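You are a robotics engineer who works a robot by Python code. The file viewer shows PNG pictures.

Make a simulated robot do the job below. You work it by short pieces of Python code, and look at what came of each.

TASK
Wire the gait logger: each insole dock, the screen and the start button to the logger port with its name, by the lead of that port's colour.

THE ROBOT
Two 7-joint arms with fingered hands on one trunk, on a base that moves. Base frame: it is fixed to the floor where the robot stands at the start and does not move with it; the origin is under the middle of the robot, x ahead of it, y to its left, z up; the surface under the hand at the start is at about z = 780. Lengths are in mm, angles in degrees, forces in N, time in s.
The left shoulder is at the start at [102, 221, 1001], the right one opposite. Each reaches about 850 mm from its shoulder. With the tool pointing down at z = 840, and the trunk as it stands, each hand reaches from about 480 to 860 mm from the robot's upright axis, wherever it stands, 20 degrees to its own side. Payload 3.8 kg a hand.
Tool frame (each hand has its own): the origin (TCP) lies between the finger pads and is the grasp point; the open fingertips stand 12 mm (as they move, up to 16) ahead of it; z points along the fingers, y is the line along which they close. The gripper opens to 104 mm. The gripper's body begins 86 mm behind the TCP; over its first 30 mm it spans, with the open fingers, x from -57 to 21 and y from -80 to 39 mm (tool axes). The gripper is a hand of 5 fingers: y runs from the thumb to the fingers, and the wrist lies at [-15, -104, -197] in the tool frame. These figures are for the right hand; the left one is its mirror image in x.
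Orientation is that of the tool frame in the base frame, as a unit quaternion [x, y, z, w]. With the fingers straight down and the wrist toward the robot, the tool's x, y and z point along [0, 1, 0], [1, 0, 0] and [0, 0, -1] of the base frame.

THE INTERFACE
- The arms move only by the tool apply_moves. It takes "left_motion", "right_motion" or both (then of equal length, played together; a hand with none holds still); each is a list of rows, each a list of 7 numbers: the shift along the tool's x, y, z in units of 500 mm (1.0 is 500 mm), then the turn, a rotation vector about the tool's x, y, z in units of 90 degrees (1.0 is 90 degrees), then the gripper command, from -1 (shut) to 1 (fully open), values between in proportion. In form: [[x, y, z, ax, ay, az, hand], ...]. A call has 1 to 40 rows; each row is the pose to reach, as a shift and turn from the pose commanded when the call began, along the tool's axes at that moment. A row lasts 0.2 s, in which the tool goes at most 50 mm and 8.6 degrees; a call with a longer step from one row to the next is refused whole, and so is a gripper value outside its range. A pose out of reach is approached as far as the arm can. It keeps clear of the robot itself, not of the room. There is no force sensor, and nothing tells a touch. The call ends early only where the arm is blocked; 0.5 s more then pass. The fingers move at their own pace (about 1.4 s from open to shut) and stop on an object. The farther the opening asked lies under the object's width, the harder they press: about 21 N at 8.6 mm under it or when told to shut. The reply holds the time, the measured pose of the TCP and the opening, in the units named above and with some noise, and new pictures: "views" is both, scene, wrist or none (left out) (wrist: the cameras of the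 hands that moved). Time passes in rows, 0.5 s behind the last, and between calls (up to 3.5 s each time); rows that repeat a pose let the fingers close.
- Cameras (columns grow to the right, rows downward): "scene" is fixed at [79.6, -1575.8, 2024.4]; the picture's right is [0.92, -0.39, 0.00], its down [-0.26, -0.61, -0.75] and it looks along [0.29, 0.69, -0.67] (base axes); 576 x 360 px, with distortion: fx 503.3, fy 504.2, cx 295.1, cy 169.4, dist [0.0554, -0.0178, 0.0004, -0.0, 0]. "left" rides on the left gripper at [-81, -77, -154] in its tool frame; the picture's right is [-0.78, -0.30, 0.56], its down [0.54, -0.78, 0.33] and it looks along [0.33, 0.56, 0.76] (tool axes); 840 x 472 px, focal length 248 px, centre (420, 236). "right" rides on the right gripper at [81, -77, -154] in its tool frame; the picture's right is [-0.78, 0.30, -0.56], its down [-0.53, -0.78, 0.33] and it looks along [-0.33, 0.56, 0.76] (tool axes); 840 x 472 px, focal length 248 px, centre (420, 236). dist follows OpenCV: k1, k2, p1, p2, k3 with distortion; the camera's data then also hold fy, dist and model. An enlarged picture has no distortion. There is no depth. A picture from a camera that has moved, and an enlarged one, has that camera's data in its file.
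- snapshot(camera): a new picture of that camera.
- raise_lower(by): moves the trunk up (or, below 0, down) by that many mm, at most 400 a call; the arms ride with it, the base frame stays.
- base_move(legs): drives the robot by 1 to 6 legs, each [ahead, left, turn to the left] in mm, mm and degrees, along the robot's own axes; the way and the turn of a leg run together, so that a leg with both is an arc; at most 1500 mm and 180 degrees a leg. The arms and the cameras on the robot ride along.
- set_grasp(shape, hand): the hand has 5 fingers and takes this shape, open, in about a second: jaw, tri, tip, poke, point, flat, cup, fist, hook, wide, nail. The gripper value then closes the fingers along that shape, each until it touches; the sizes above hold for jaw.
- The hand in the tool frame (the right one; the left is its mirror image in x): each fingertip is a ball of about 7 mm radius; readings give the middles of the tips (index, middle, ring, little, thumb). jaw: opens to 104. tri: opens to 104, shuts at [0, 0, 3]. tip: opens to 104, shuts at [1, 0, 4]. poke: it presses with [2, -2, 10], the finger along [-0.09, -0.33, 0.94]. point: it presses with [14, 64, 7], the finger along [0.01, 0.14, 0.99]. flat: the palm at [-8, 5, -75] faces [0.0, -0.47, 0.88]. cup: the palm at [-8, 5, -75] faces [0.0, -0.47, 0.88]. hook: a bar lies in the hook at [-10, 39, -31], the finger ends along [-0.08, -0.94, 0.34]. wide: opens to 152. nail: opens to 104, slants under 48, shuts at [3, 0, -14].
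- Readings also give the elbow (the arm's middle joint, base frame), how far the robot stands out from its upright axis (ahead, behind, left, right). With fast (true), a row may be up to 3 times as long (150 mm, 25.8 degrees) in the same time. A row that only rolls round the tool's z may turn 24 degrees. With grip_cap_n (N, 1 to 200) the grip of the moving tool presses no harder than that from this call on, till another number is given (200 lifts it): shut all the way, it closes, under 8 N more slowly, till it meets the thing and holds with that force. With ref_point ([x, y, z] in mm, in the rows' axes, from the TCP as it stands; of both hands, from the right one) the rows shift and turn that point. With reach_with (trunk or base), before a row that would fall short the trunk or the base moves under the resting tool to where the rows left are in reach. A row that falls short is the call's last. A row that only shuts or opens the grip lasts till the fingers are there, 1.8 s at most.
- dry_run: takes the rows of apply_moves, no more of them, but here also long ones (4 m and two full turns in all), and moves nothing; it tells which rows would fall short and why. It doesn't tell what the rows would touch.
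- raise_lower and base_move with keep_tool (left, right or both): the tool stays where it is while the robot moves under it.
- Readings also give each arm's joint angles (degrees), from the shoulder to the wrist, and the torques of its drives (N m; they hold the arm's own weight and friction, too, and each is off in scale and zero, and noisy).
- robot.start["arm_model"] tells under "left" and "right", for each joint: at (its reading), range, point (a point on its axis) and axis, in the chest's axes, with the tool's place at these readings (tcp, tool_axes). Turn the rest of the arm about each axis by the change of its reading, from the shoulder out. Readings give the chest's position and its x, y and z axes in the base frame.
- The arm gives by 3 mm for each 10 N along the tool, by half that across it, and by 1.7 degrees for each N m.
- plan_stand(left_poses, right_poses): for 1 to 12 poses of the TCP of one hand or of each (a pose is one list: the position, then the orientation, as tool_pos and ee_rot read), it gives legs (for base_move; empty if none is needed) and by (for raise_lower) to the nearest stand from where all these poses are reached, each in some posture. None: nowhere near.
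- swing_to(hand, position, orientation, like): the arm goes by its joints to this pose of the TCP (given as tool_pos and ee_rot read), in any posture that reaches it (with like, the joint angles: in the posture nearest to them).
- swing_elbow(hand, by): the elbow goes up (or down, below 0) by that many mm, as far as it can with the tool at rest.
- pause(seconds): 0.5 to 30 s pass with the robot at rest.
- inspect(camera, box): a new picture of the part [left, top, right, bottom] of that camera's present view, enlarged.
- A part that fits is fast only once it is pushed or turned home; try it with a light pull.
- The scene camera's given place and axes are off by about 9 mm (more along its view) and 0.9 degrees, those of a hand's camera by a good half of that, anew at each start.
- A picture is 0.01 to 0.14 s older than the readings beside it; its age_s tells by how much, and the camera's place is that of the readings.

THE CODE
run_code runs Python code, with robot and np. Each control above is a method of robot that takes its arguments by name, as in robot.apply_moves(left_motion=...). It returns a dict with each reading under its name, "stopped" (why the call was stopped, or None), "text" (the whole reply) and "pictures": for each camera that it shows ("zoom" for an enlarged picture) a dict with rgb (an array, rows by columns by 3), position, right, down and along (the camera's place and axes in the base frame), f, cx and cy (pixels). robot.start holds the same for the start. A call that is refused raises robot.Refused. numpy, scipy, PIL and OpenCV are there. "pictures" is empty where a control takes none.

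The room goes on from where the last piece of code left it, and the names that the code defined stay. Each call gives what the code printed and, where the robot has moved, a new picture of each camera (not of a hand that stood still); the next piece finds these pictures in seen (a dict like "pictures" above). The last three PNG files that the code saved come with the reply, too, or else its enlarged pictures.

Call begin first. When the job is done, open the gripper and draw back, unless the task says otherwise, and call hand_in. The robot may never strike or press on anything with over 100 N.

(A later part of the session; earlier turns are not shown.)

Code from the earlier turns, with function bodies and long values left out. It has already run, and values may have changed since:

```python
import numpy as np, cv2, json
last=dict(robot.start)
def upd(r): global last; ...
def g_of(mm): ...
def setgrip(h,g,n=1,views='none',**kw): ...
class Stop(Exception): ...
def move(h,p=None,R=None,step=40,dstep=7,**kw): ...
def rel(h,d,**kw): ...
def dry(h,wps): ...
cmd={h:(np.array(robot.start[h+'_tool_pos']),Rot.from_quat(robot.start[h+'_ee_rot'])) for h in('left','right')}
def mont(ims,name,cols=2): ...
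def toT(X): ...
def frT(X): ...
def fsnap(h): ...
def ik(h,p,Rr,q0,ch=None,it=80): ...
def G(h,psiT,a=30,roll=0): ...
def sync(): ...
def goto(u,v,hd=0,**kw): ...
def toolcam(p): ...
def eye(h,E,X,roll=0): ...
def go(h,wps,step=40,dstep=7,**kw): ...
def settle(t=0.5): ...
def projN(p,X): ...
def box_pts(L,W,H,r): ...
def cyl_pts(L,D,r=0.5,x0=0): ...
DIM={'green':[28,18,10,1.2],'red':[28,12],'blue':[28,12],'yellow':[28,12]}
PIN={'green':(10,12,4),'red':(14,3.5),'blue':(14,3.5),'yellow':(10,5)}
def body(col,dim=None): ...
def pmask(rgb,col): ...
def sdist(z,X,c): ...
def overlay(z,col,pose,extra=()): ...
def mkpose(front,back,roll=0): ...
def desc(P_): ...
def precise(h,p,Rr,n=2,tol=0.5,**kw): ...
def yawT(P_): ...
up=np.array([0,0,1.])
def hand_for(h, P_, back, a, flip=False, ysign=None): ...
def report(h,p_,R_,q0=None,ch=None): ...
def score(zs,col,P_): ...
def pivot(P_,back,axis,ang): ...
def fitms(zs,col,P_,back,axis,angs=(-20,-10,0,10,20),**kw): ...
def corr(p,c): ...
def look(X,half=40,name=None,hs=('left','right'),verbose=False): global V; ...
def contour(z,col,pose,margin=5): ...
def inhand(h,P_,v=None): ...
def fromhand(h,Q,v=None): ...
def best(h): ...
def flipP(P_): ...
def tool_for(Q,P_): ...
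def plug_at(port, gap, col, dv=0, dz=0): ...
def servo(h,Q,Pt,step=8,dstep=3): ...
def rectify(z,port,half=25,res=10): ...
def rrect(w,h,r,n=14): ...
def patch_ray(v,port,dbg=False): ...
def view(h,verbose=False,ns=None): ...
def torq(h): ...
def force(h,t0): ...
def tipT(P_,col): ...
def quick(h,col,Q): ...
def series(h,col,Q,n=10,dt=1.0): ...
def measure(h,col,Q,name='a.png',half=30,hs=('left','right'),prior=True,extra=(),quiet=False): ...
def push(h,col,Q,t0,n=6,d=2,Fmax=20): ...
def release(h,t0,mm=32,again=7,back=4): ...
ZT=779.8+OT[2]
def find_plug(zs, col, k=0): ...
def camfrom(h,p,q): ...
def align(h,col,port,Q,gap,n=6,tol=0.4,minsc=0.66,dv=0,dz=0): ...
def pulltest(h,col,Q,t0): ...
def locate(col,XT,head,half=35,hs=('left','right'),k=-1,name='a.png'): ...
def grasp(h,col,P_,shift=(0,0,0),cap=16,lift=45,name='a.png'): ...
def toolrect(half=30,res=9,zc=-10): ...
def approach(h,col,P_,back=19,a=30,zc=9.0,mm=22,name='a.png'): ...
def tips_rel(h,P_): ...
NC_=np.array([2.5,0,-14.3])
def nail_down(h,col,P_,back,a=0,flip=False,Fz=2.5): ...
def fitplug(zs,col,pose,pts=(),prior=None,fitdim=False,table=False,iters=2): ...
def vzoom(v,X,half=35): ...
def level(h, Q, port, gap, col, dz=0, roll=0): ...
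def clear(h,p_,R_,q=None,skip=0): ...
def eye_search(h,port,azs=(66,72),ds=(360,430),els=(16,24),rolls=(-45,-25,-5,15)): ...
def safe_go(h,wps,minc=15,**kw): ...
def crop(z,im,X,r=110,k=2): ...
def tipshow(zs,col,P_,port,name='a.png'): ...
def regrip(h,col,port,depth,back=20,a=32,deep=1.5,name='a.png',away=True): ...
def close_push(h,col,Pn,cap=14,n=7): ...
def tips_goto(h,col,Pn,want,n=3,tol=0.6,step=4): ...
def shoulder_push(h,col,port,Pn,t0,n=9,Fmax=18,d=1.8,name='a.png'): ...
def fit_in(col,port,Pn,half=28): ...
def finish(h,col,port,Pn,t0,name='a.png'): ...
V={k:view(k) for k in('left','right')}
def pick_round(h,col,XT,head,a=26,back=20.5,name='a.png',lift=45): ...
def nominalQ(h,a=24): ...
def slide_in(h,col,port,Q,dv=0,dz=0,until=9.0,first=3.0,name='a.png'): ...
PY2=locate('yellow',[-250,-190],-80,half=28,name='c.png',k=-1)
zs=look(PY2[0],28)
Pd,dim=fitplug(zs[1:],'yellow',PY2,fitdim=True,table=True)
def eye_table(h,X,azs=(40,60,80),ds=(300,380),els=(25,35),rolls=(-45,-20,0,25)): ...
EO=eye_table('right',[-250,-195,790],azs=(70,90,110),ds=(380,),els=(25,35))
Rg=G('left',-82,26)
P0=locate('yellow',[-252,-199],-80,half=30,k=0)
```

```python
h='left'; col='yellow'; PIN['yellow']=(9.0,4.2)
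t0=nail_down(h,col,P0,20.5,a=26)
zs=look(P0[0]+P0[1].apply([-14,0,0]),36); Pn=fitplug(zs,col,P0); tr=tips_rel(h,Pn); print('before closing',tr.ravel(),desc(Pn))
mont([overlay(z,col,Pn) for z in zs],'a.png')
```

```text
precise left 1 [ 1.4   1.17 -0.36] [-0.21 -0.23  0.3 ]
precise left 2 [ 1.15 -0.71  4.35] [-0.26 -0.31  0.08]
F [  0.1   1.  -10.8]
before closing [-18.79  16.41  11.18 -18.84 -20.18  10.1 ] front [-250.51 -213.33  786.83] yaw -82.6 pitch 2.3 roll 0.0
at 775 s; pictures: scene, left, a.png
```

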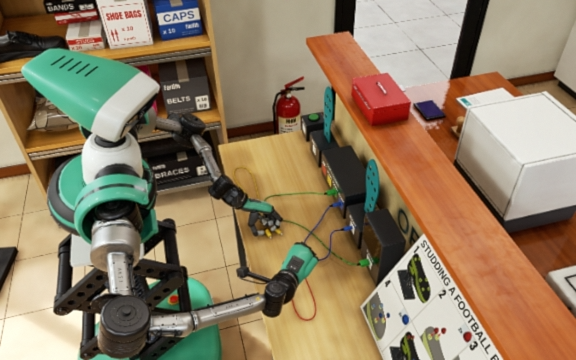

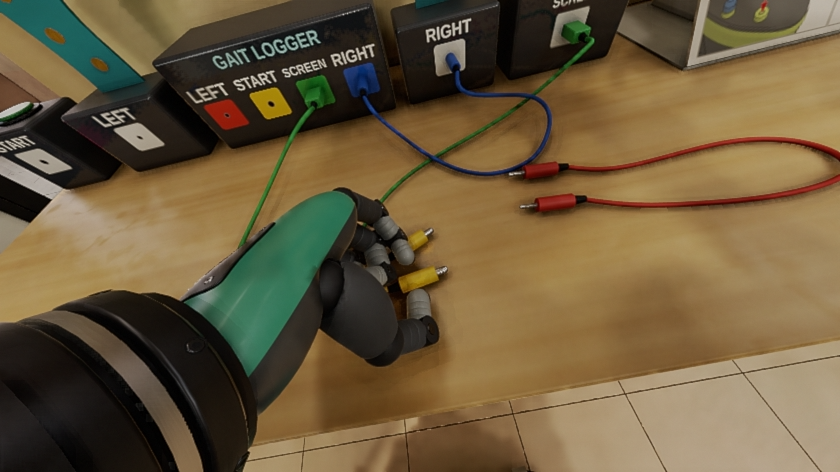

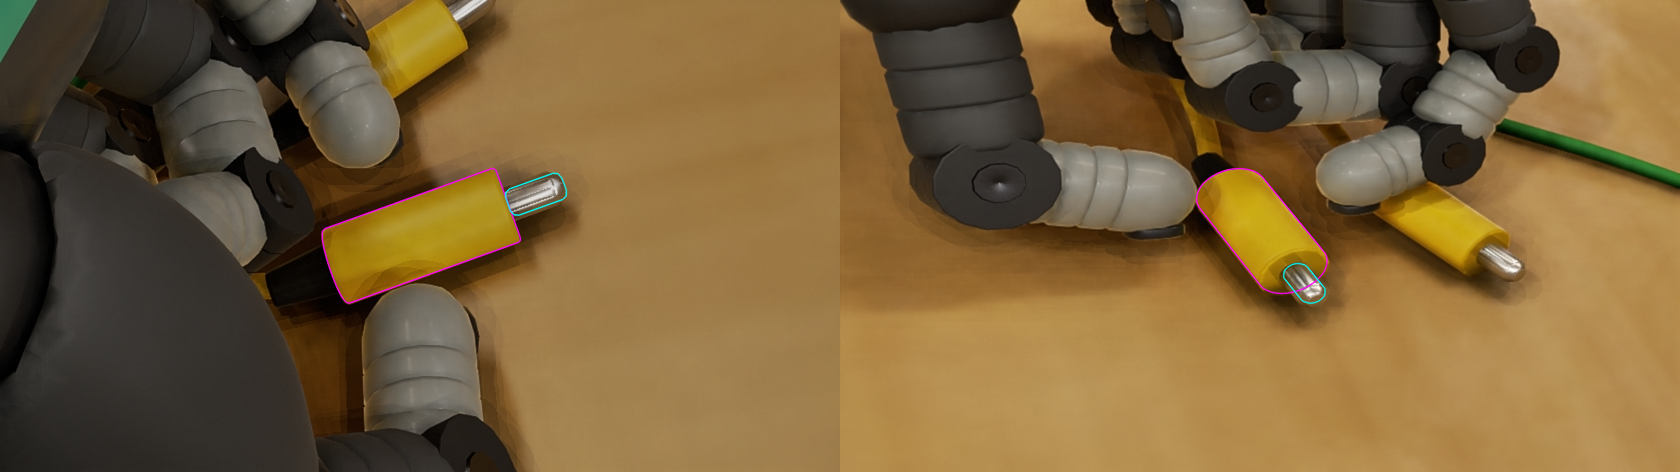

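```python
cmd[h]=cmd[h]; rel(h,up*50,step=12); settle(); sync()
upd(robot.set_grasp(shape='poke',hand='left')); print(last['left_fingertips'],last['left_opening'],last['left_shape'])
P0=locate('yellow',[-252,-199],-80,half=36,k=1)
```

```text
!! left None [  2.49   0.18 -15.07] [0.99 1.54 0.  ]
clock: 776.8
left_tool_pos: [422.2, -535.3, 810.2]
left_ee_rot: [0.679, 0.702, -0.16, 0.146]
left_opening: 21.2
left_shape: nail
left_fingertips: [[-1.5, 18.2, -12.4], [9.2, -3.8, -47.0], [25.3, -6.4, -55.7], [36.4, -7.5, -61.1], [-2.6, -19.2, -14.5]]
left_joint angles: [61.8, 26.3, -79.3, 117.1, 18.5, -78.9, 103.5]
left_joint torques: [11.09, -2.57, 8.91, 4.05, -0.65, 0.45, -0.2]
left_elbow: [308.1, -112.1, 956.2]
right_tool_pos: [434.5, -765.5, 916.5]
right_ee_rot: [0.427, 0.847, 0.312, 0.057]
right_opening: 27.2
right_shape: tip
right_fingertips: [[0.0, 19.4, 4.1], [-8.9, -3.7, -46.4], [-24.4, -6.8, -55.7], [-36.4, -7.0, -62.1], [-0.3, -19.8, 2.4]]
right_joint angles: [100.9, 95.4, -108.8, 106.9, -10.9, 35.6, 94.5]
right_joint torques: [5.77, 0.05, 10.32, 1.07, 0.45, 0.03, -0.03]
right_elbow: [-14.4, -918.7, 1109.8]
left joints allow a turn about the tool's z of: [360.0, -90.0]
trunk travel left (down, up): [-201.0, 256.0]
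robot x, y, heading: [-12.3, -401.5, -7.1]
stands out: [527.0, 340.0, 379.0, 572.0]
chest position: [8.4, -402.1, 1126.0]
chest axes: [[0.9778, -0.1204, -0.1715], [0.1222, 0.9925, 0.0001], [0.1702, -0.0211, 0.9852]]
Traceback (most recent call last):
  File "code114", line 1, in <module>
    cmd[h]=cmd[h]; rel(h,up*50,step=12); settle(); sync()
                   ~~~^^^^^^^^^^^^^^^^^
  File "code4", line 38, in rel
    def rel(h,d,**kw): return move(h,cmd[h][0]+np.array(d,float),None,**kw)
                              ~~~~^^^^^^^^^^^^^^^^^^^^^^^^^^^^^^^^^^^^^^^^^
  File "code4", line 37, in move
    return run(h,path(h,[(p,R)],step,dstep),**kw)
  File "code4", line 32, in run
    if strict: raise Stop()
               ^^^^^^^^^^^^
Stop
at 777 s; pictures: scene, left
```

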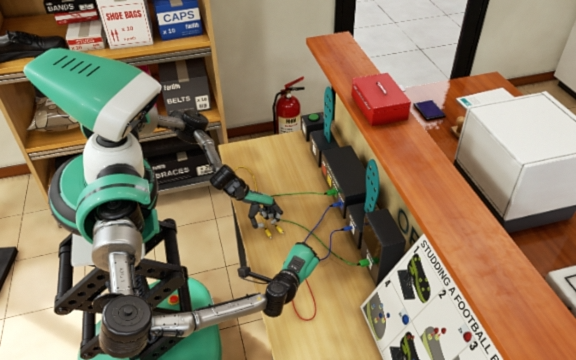

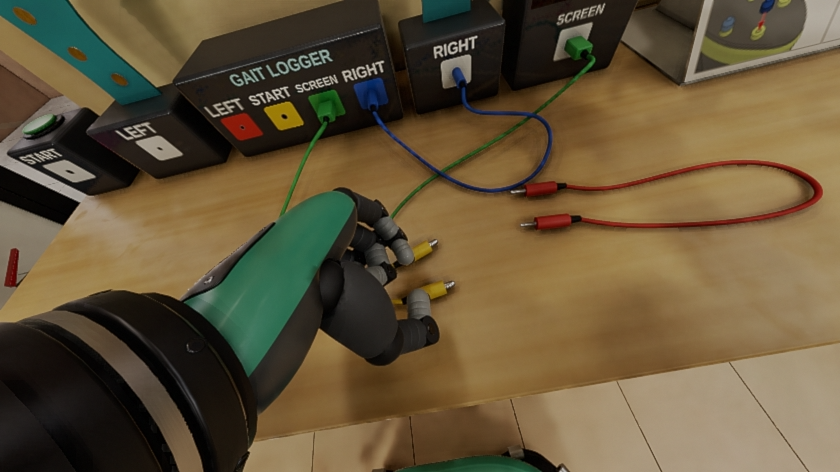

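```python
def nail_down(h,col,P_,back,a=0,flip=False,Fz=2.5):
    sg=np.array([1 if h=='right' else -1,1,1])
    Rg=G(h,yawT(P_)+(180 if flip else 0),a); c=P_[0]+P_[1].apply([-back,0,0]); c[2]=ZT+9.5; tgt=c-Rg.apply(NC_*sg)
    precise(h,tgt+up*30,Rg,n=1,step=25)
    precise(h,tgt+up*15,Rg,step=8,n=2,tol=0.7); cmd[h]=best(h)
    move(h,tgt+up*13,Rg,step=2); settle(); t0=torq(h)
    for dz in (9,5,3,1.5,0.3,-0.9,-2.1,-3.3):
        move(h,tgt+up*dz,Rg,step=2); settle()
        F=force(h,t0); print(dz,'F',F)
        if F[2]<-Fz: break
    return t0
sync(); rel(h,up*50,step=12); settle(); sync()
upd(robot.set_grasp(shape='poke',hand='left')); print(last['left_fingertips'],last['left_opening'],last['left_shape'])
P0=locate('yellow',[-252,-199],-80,half=36,k=1)
```

```text
[[-2.3, 1.8, 3.1], [8.5, -4.2, -42.0], [25.8, -7.0, -50.6], [36.7, -8.5, -56.0], [-12.7, 1.5, -37.0]] 0.0 poke
front [-249.88 -213.38  785.88] yaw -80.8 pitch 0.2 roll -0.0 0.7333624686748682 [4, 4]
at 781 s; pictures: scene, left, a.png
```

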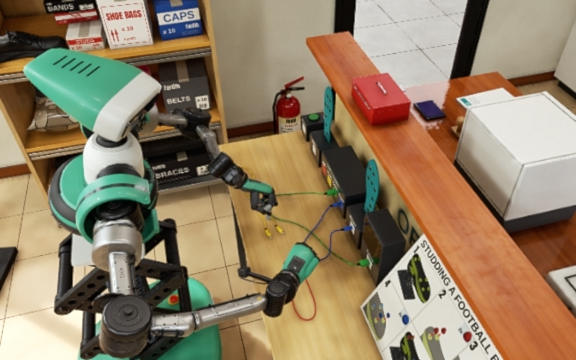

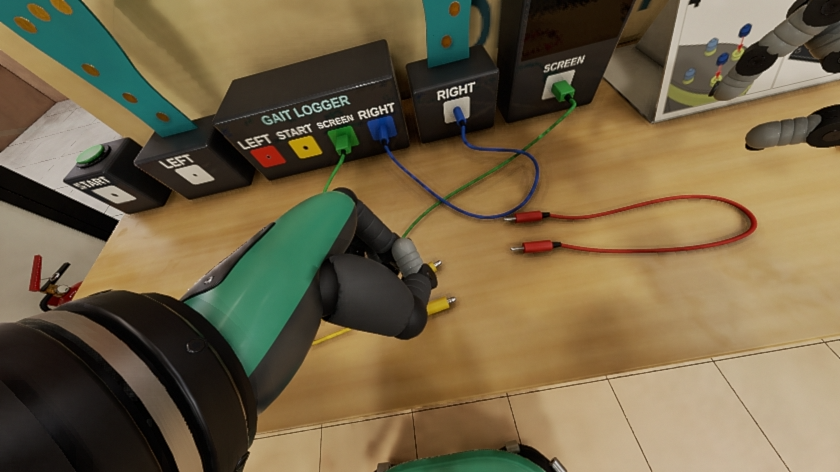

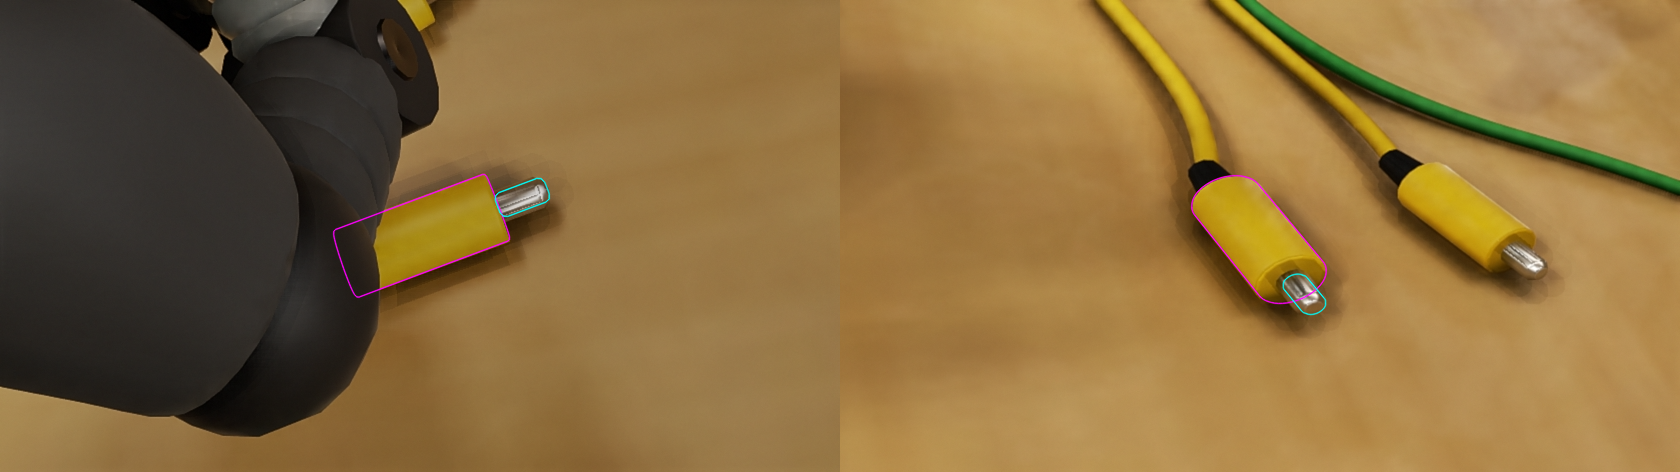

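```python
def sweep(h,P_,side,dist,back=18,a=18,off=16):
    # side=+1: finger on the plug's left (+y), pushing to -y
    Rg=G(h,yawT(P_),a); y=np.cross(up,P_[1].apply([1,0,0])); y/=np.linalg.norm(y)
    c=P_[0]+P_[1].apply([-back,0,0])+y*side*off; c[2]=ZT+8.8
    tgt=c-Rg.apply(last[h+'_fingertips'][0])
    precise(h,tgt+up*22,Rg,n=1,step=20); cmd[h]=best(h); move(h,tgt+up*16,Rg,step=3); settle(); t0=torq(h)
    for dz in (8,3,0):
        move(h,tgt+up*dz,Rg,step=3); settle(); F=force(h,t0); print(dz,F)
        if F[2]<-2.5: rel(h,up*1.5); break
    rel(h,-y*side*(dist+off-13),step=4); settle(); print(force(h,t0))
    rel(h,y*side*5,step=4); rel(h,up*60,step=15); settle()
sweep('left',P0,+1,24)
upd(robot.set_grasp(shape='nail',hand='left')); setgrip('left',g_of(21),n=2)
go(h,[(frT([-275,-155,890]),G(h,-82,26))],step=25); settle()
zs=look(frT([-255,-195,786]),60,'b.png')
```

```text
precise left 1 [ 0.68  0.63 -0.98] [ 0.11  0.   -0.17]
8 [ 0.1  0.3 -0.1]
3 [-0.3  0.3  0.5]
0 [-0.2  0.3  0.3]
[-0.4  0.5  0.4]
at 799 s; pictures: scene, left, b.png
```

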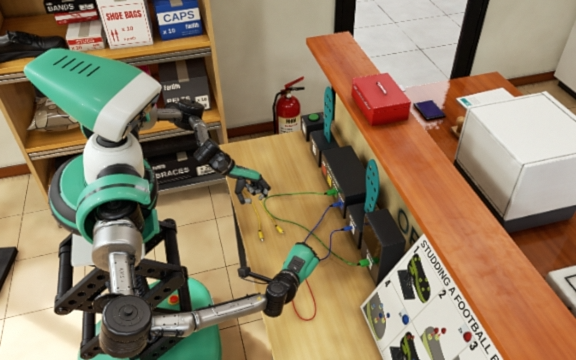

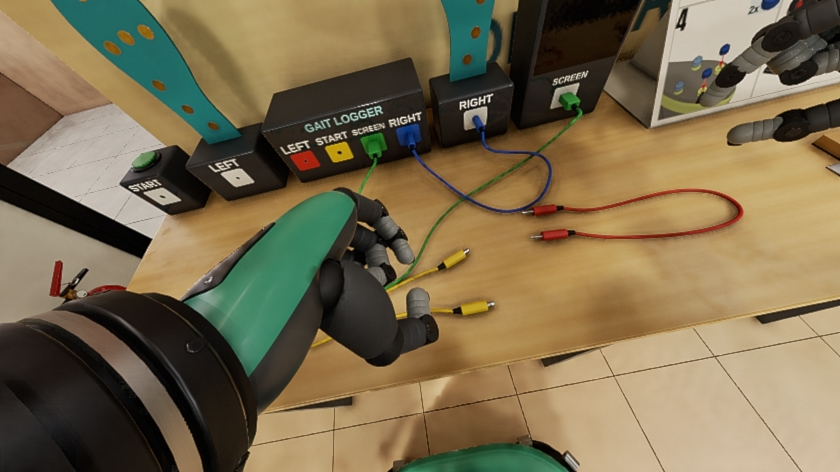

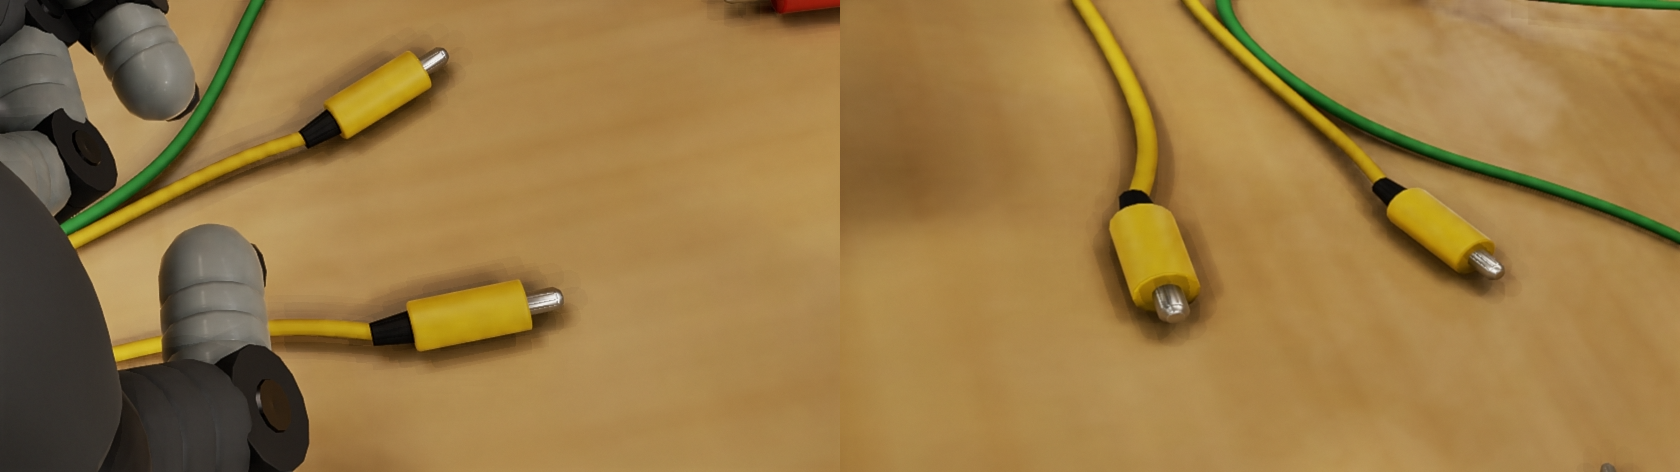

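```python
P0=locate('yellow',[-280,-199],-90,half=30,k=0,name='b.png')
t0=nail_down(h,col,P0,20.0,a=26)
zs=look(P0[0]+P0[1].apply([-14,0,0]),36); Pn=fitplug(zs,col,P0); tr=tips_rel(h,Pn); print('before closing',tr.ravel(),desc(Pn))
mont([overlay(z,col,Pn) for z in zs],'a.png')
```

```text
front [-276.76 -215.44  786.  ] yaw -90.9 pitch 0.3 roll 0.0 0.767061828308586 [4, 4]
precise left 1 [1.05 0.29 0.65] [-0.09 -0.15  0.08]
precise left 2 [ 1.63 -0.46  0.2 ] [-0.09 -0.15  0.09]
9 F [-0.1  0.1  0.3]
5 F [-0.6  0.8  0.8]
3 F [-0.9  0.9  1.3]
1.5 F [-0.   0.2  0.1]
0.3 F [-2.   1.3  0.5]
-0.9 F [-0.9 -0.2 -2.9]
before closing [-19.76  17.69   3.73 -20.03 -18.62   4.67] front [-277.06 -215.5   786.34] yaw -91.4 pitch 1.7 roll 0.0
at 814 s; pictures: scene, left, b.png, a.png
```

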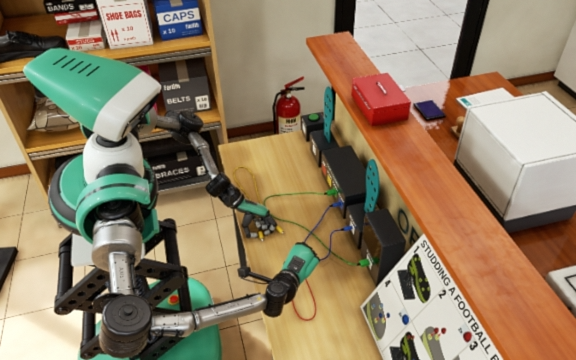

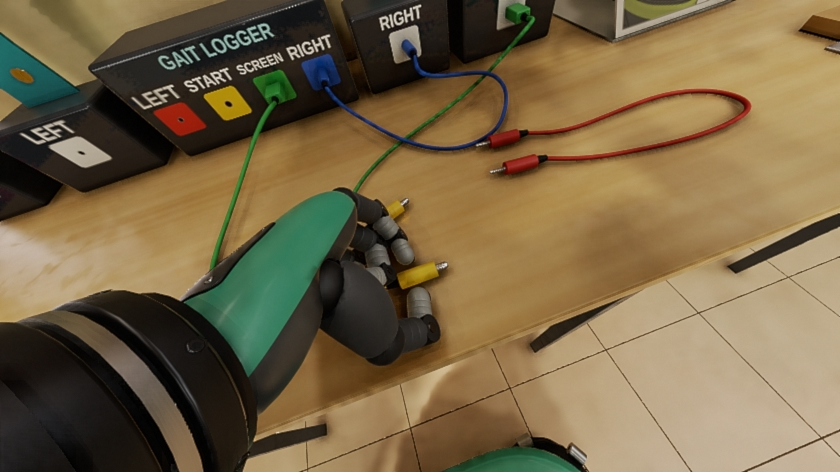

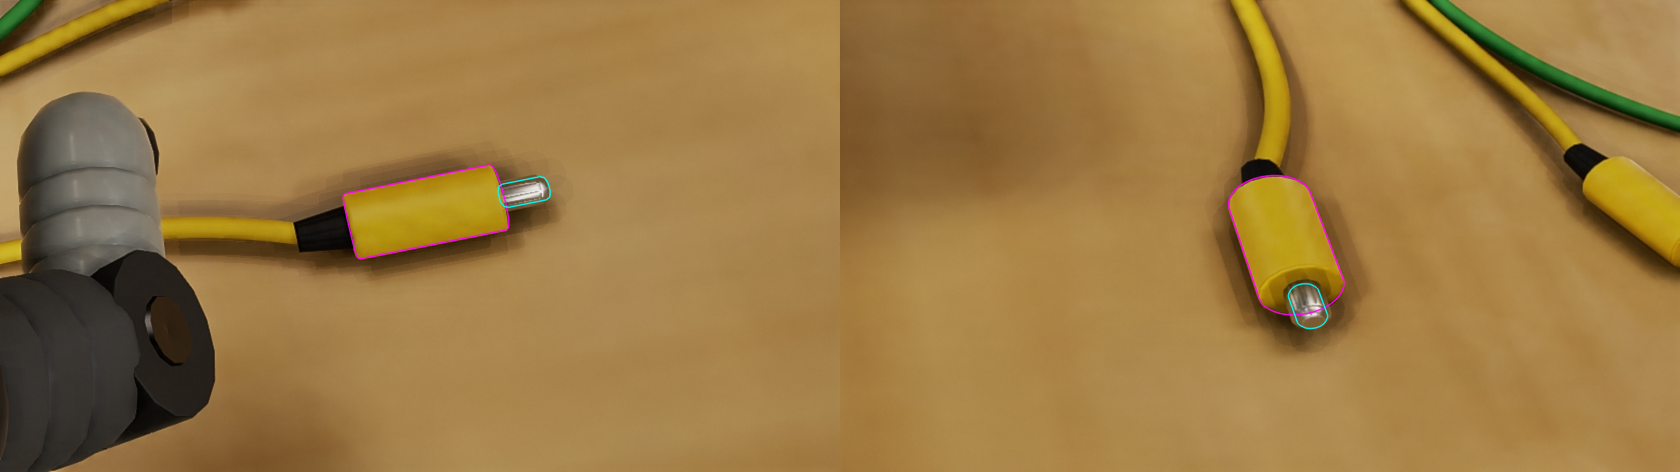

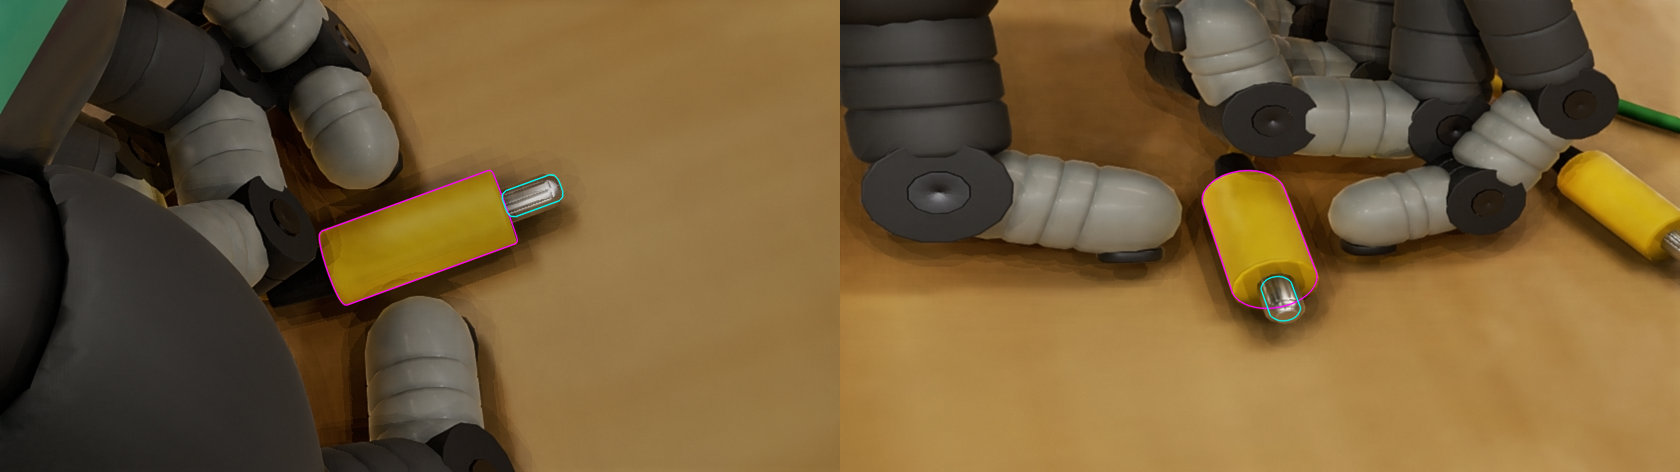

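```python
def close_lift(h,col,P0,t0,lift=45,name='a.png'):
    r=setgrip(h,-1,n=3,grip_cap_n=5); settle(); print('opening',r[h+'_opening'],force(h,t0))
    zs=look(P0[0]+P0[1].apply([-14,0,0]),26); Pn=fitplug(zs,col,P0); Q=inhand(h,Pn); ims=[z['rgb'] for z in zs]
    rel(h,up*16,step=8); rel(h,up*(lift-16),step=8); settle(); print('lifted',last[h+'_opening'])
    if last[h+'_opening']<2.5: mont(ims,name); raise Stop()
    setgrip(h,-1,n=3,grip_cap_n=12)
    P_,Q,zs=measure(h,col,Q,name=None); P_,Q,zs=measure(h,col,Q,half=26,name=None); print(tips_rel(h,P_).ravel(),Q[1].apply([1,0,0]))
    mont(ims+[overlay(z,col,P_) for z in zs],name); return Q
Q=close_lift(h,col,Pn,t0)
print(Q[0],nominalQ(h)[0])
```

```text
opening 7.7 [ 0.1  0.4 -3. ]
lifted 6.1
tip [-280.01 -224.23  829.23]  yaw -91.9 pitch 1.9 roll -0.1 sc 0.75 [4, 4] hand [0.1 0.3 1. ] 5.9
tip [-280.05 -224.17  829.27]  yaw -92.0 pitch 2.1 roll -0.1 sc 0.74 [4, 4] hand [ 0.  -0.1 -0. ] 5.9
[-18.66  10.58   3.86 -19.07 -11.43   5.47] [-0.91 -0.01  0.41]
[-19.39  -1.59  -2.17] [-18.03  -0.5   -2.46]
at 819 s; pictures: scene, left, a.png
```

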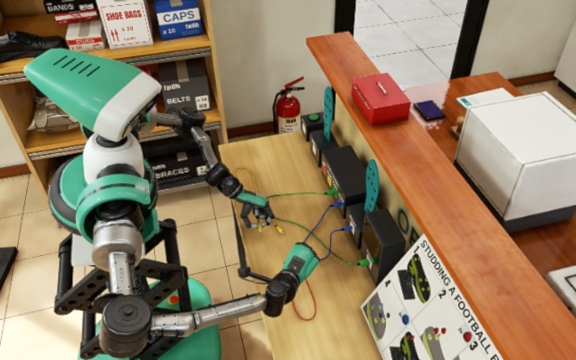

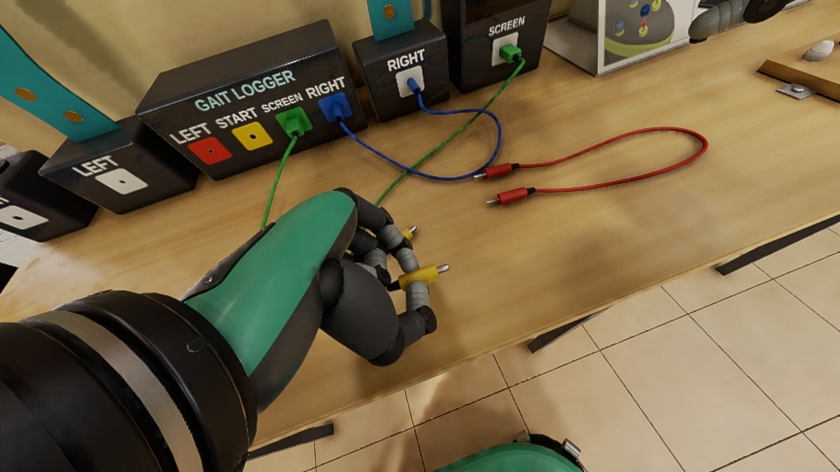

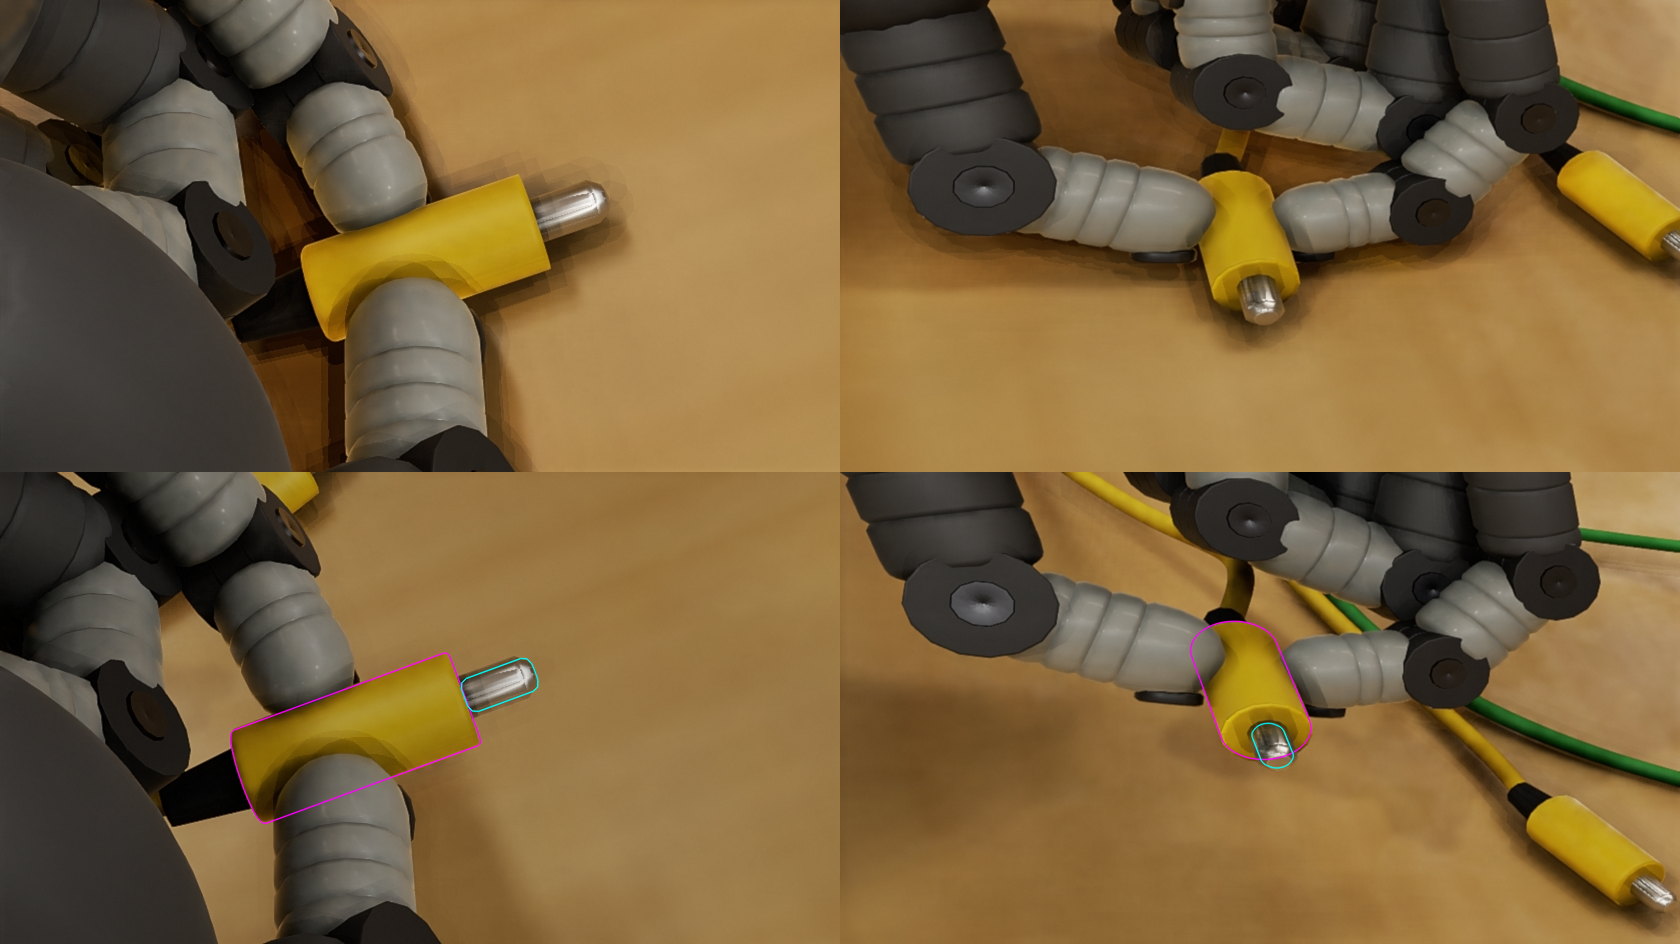

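```python
PIN['yellow']=(9.0,4.8)
wps=[(frT([-270,-170,900]),G(h,-80,26)),(frT([-210,-80,950]),G(h,-40,26)),(frT([-160,80,950]),G(h,-10,26)),(frT([-120,220,910]),G(h,0,26)),(frT([-100,252,870]),G(h,0,26))]
print(dry(h,wps))
go(h,wps[:2],step=14,dstep=4); print(last[h+'_opening'])
mont([fsnap('left')['rgb'],fsnap('right')['rgb']],'b.png')
go(h,wps[2:],step=14,dstep=4); settle(); print(last[h+'_opening'],last[h+'_joint angles'])
EO=eye_search('right','start',azs=(66,72),ds=(380,440),els=(16,22),rolls=(-45,-25,0))
```

```text
every row is in reach
left fingertips at the last pose, as now bent (base frame): [[629.0, -103.0, 885.0], [597.0, -111.0, 917.0], [580.0, -111.0, 917.0], [567.0, -110.0, 916.0], [626.0, -125.0, 885.0]]
5.7
5.6 [81.9, 57.6, -80.5, 99.0, 36.1, -94.0, 139.0]
(66, 380, 16, -45, 58, 38) [-44.  50. 992.]
(66, 380, 16, -25, 42, 37) [-16.  30. 969.]
(66, 380, 22, -45, 45, 35) [ -36.   67. 1012.]
(66, 380, 22, -25, 27, 35) [ -9.  45. 990.]
(66, 380, 22, 0, 25, 36) [  9.  19. 949.]
(66, 440, 16, -45, 108, 51) [ -67.   -3. 1009.]
(66, 440, 16, -25, 76, 50) [-39. -23. 986.]
(66, 440, 16, 0, 33, 50) [-20. -45. 944.]
(66, 440, 22, -45, 91, 48) [ -59.   16. 1035.]
(66, 440, 22, -25, 66, 48) [ -32.   -6. 1012.]
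(66, 440, 22, 0, 57, 49) [-14. -32. 972.]
(72, 380, 16, -45, 40, 30) [-22.  47. 992.]
(72, 380, 16, -25, 23, 26) [  7.  31. 969.]
(72, 380, 22, -45, 26, 26) [ -16.   65. 1012.]
(72, 380, 22, 0, 19, 25) [ 33.  22. 949.]
(72, 440, 16, -45, 64, 44) [ -40.   -8. 1009.]
(72, 440, 16, -25, 55, 42) [-10. -24. 986.]
(72, 440, 16, 0, 25, 41) [ 12. -44. 944.]
(72, 440, 22, -45, 60, 41) [ -34.   12. 1035.]
(72, 440, 22, -25, 49, 40) [  -5.   -7. 1012.]
(72, 440, 22, 0, 42, 41) [ 16. -31. 972.]
at 829 s; pictures: scene, left, b.png
```

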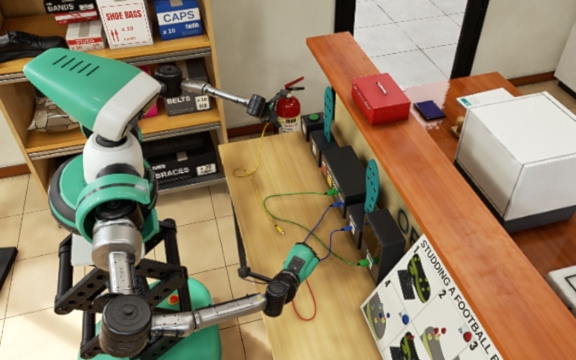

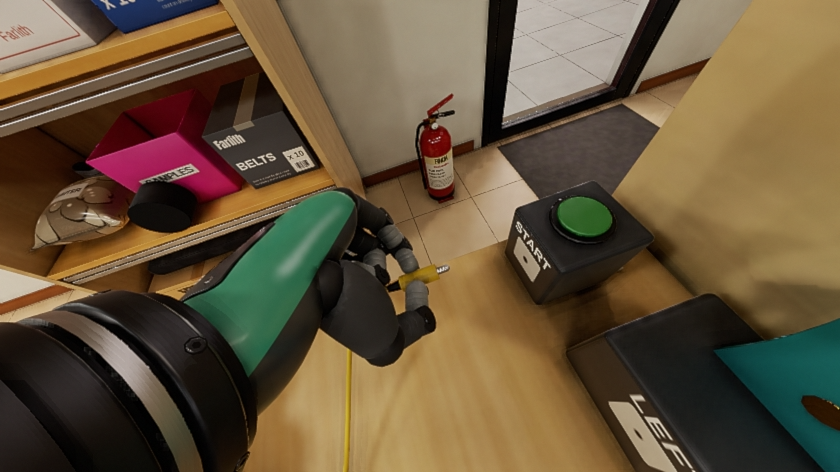

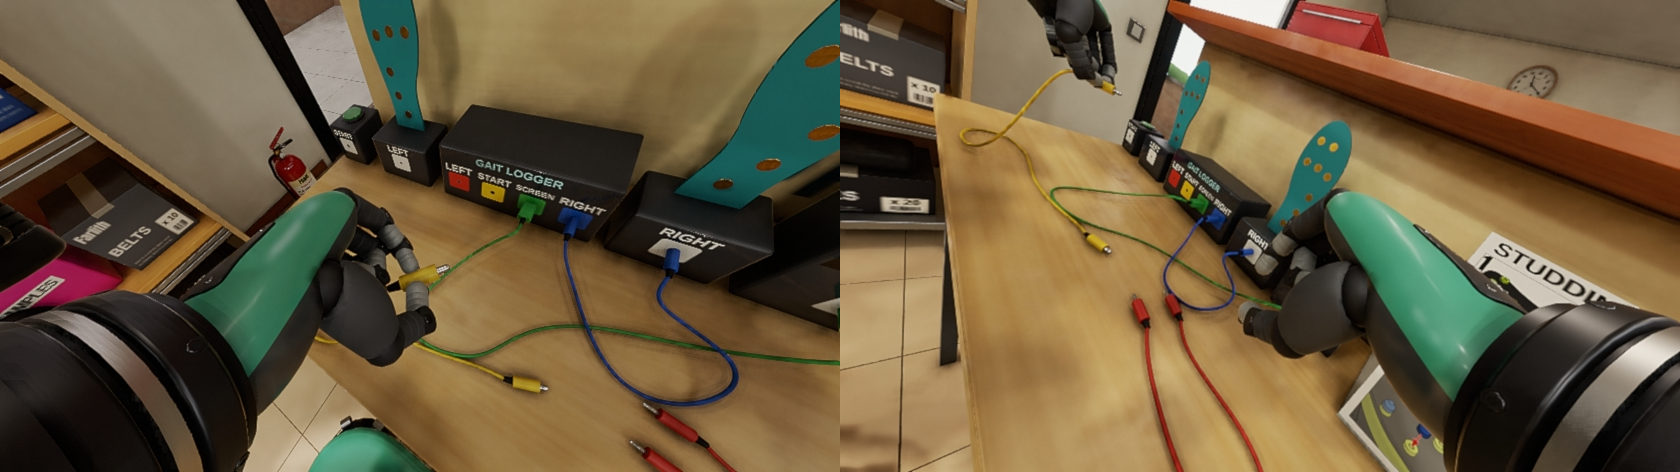

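```python
o=[o for o in EO if o[:4]==(72,440,16,-45)][0]
safe_go('right',[(frT([-170,-250,1000]),None),(o[6],o[7])],step=30,dstep=6)
port='start'; FOCUS=[port]
go(h,[level(h,Q,port,35,col,12,0)],step=12,dstep=3); settle()
for i in range(3): P_,Q,zs=measure(h,col,Q,half=36)
print(tips_rel(h,P_).ravel())
```

```text
path clearance 78
tip [-34.96  -3.17  13.51]  yaw -0.4 pitch 2.5 roll -0.3 sc 0.64 [1, 2] hand [-0.2 -0.4  0.2] 4.8
tip [-34.99  -3.15  13.12]  yaw -0.3 pitch 1.2 roll -0.3 sc 0.59 [1, 2] hand [0.1 0.  0.1] 4.8
tip [-34.98  -3.17  13.17]  yaw -0.3 pitch 1.2 roll -0.3 sc 0.61 [1, 2] hand [-0. -0. -0.] 4.8
[-18.6    9.41   4.75 -20.24 -12.1    6.08]
at 836 s; pictures: scene, right, left, a.png
```

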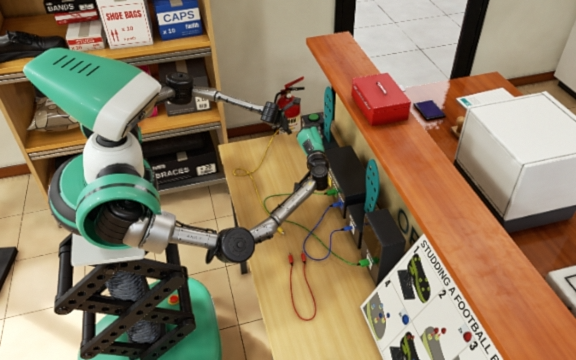

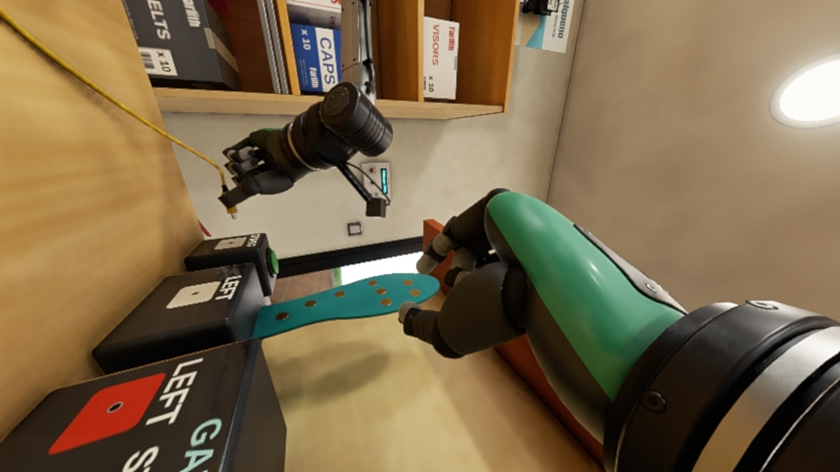

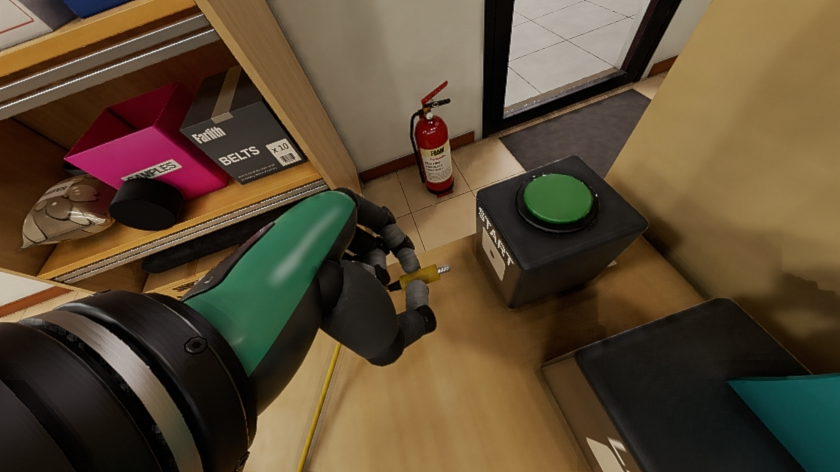

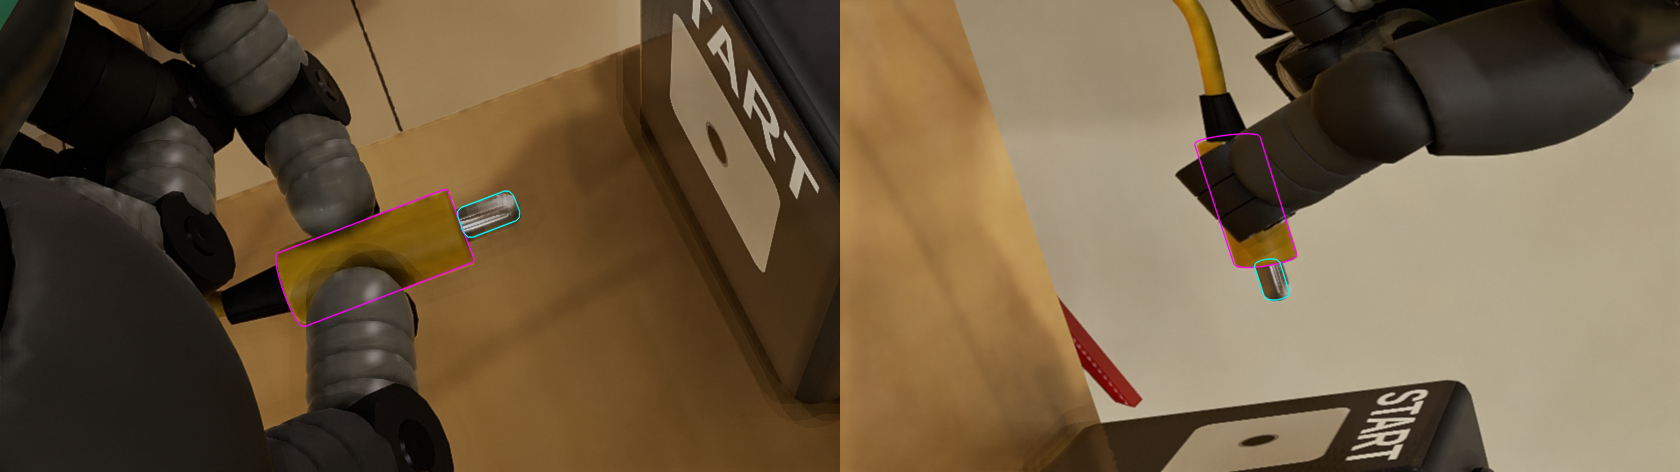

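```python
cmd[h]=toolcam(V[h]); go(h,[level(h,Q,port,12,col,0,0)],step=8,dstep=3); settle()
ok,P_,Q,zs=align(h,col,port,Q,6,n=2,tol=0.8,minsc=0.5)
ok,P_,Q,zs=align(h,col,port,Q,2,n=6,tol=0.4,minsc=0.5)
tipshow(zs,col,P_,port)
```

```text
tip [-11.6   -0.01  -0.72]  yaw 1.5 pitch 0.8 roll -0.1 sc 0.58 [1, 2] hand [0.2 0.5 0.6] 4.8
tip [-6.02 -0.53  0.08]  yaw -0.0 pitch -0.2 roll 0.1 sc 0.49 [1, 2] hand [0.1 0.1 0.1] 4.8
aligned False
tip [-5.76 -2.05  0.14]  yaw -0.4 pitch -0.4 roll -0.1 sc 0.59 [1, 3] hand [ 0.7 -0.6  1.2] 4.8
tip [-2.62  0.09 -2.07]  yaw -4.0 pitch -2.1 roll -0.3 sc 0.48 [1, 3] hand [ 0.6 -0.7  0.8] 4.8
tip [-2.52  0.09 -1.23]  yaw -3.6 pitch -1.8 roll -0.3 sc 0.47 [1, 3] hand [ 0.1 -0.9  0.1] 4.8
tip [-2.7   0.58 -2.49]  yaw -3.0 pitch -3.5 roll -0.3 sc 0.49 [1, 3] hand [ 0.7 -0.7  1.1] 4.8
aligned False
at 842 s; pictures: scene, left, a.png
```

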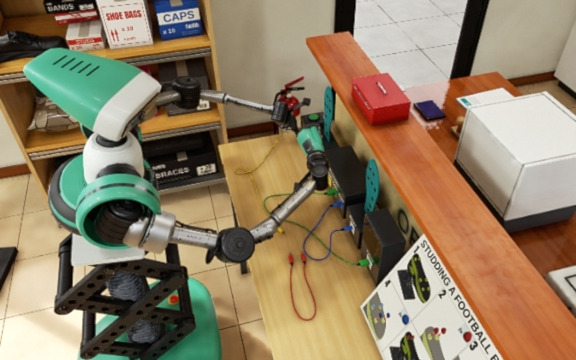

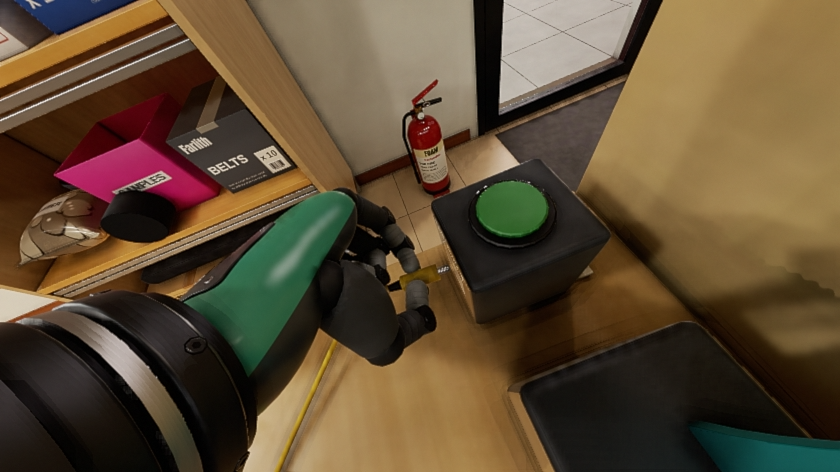

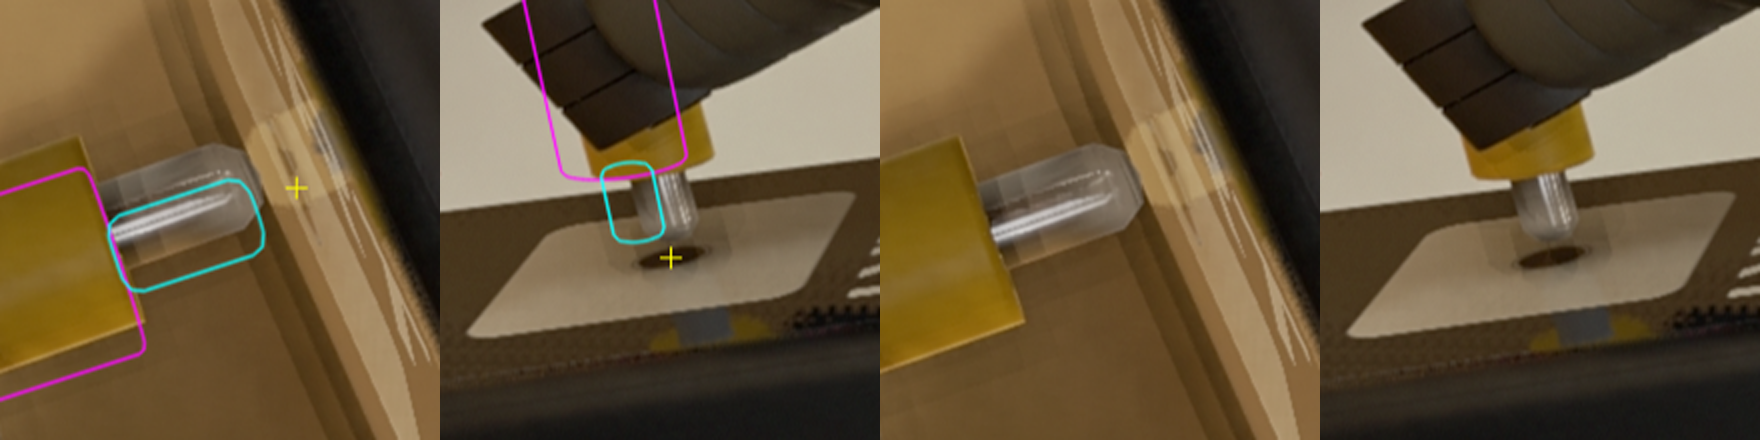

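```python
import cv2
from PIL import Image
ims=[]
for z in zs:
    m=pmask(z['rgb'],col); hsv=cv2.cvtColor(z['rgb'],cv2.COLOR_RGB2HSV)
    ims+= [z['rgb'], np.dstack([m*255]*3).astype(np.uint8)]
    ims+= [np.dstack([np.clip((hsv[...,0].astype(int)-10)*12,0,255)]*3).astype(np.uint8), np.dstack([hsv[...,1]]*3)]
mont(ims,'a.png')
```

```text
at 842 s; pictures: a.png
```

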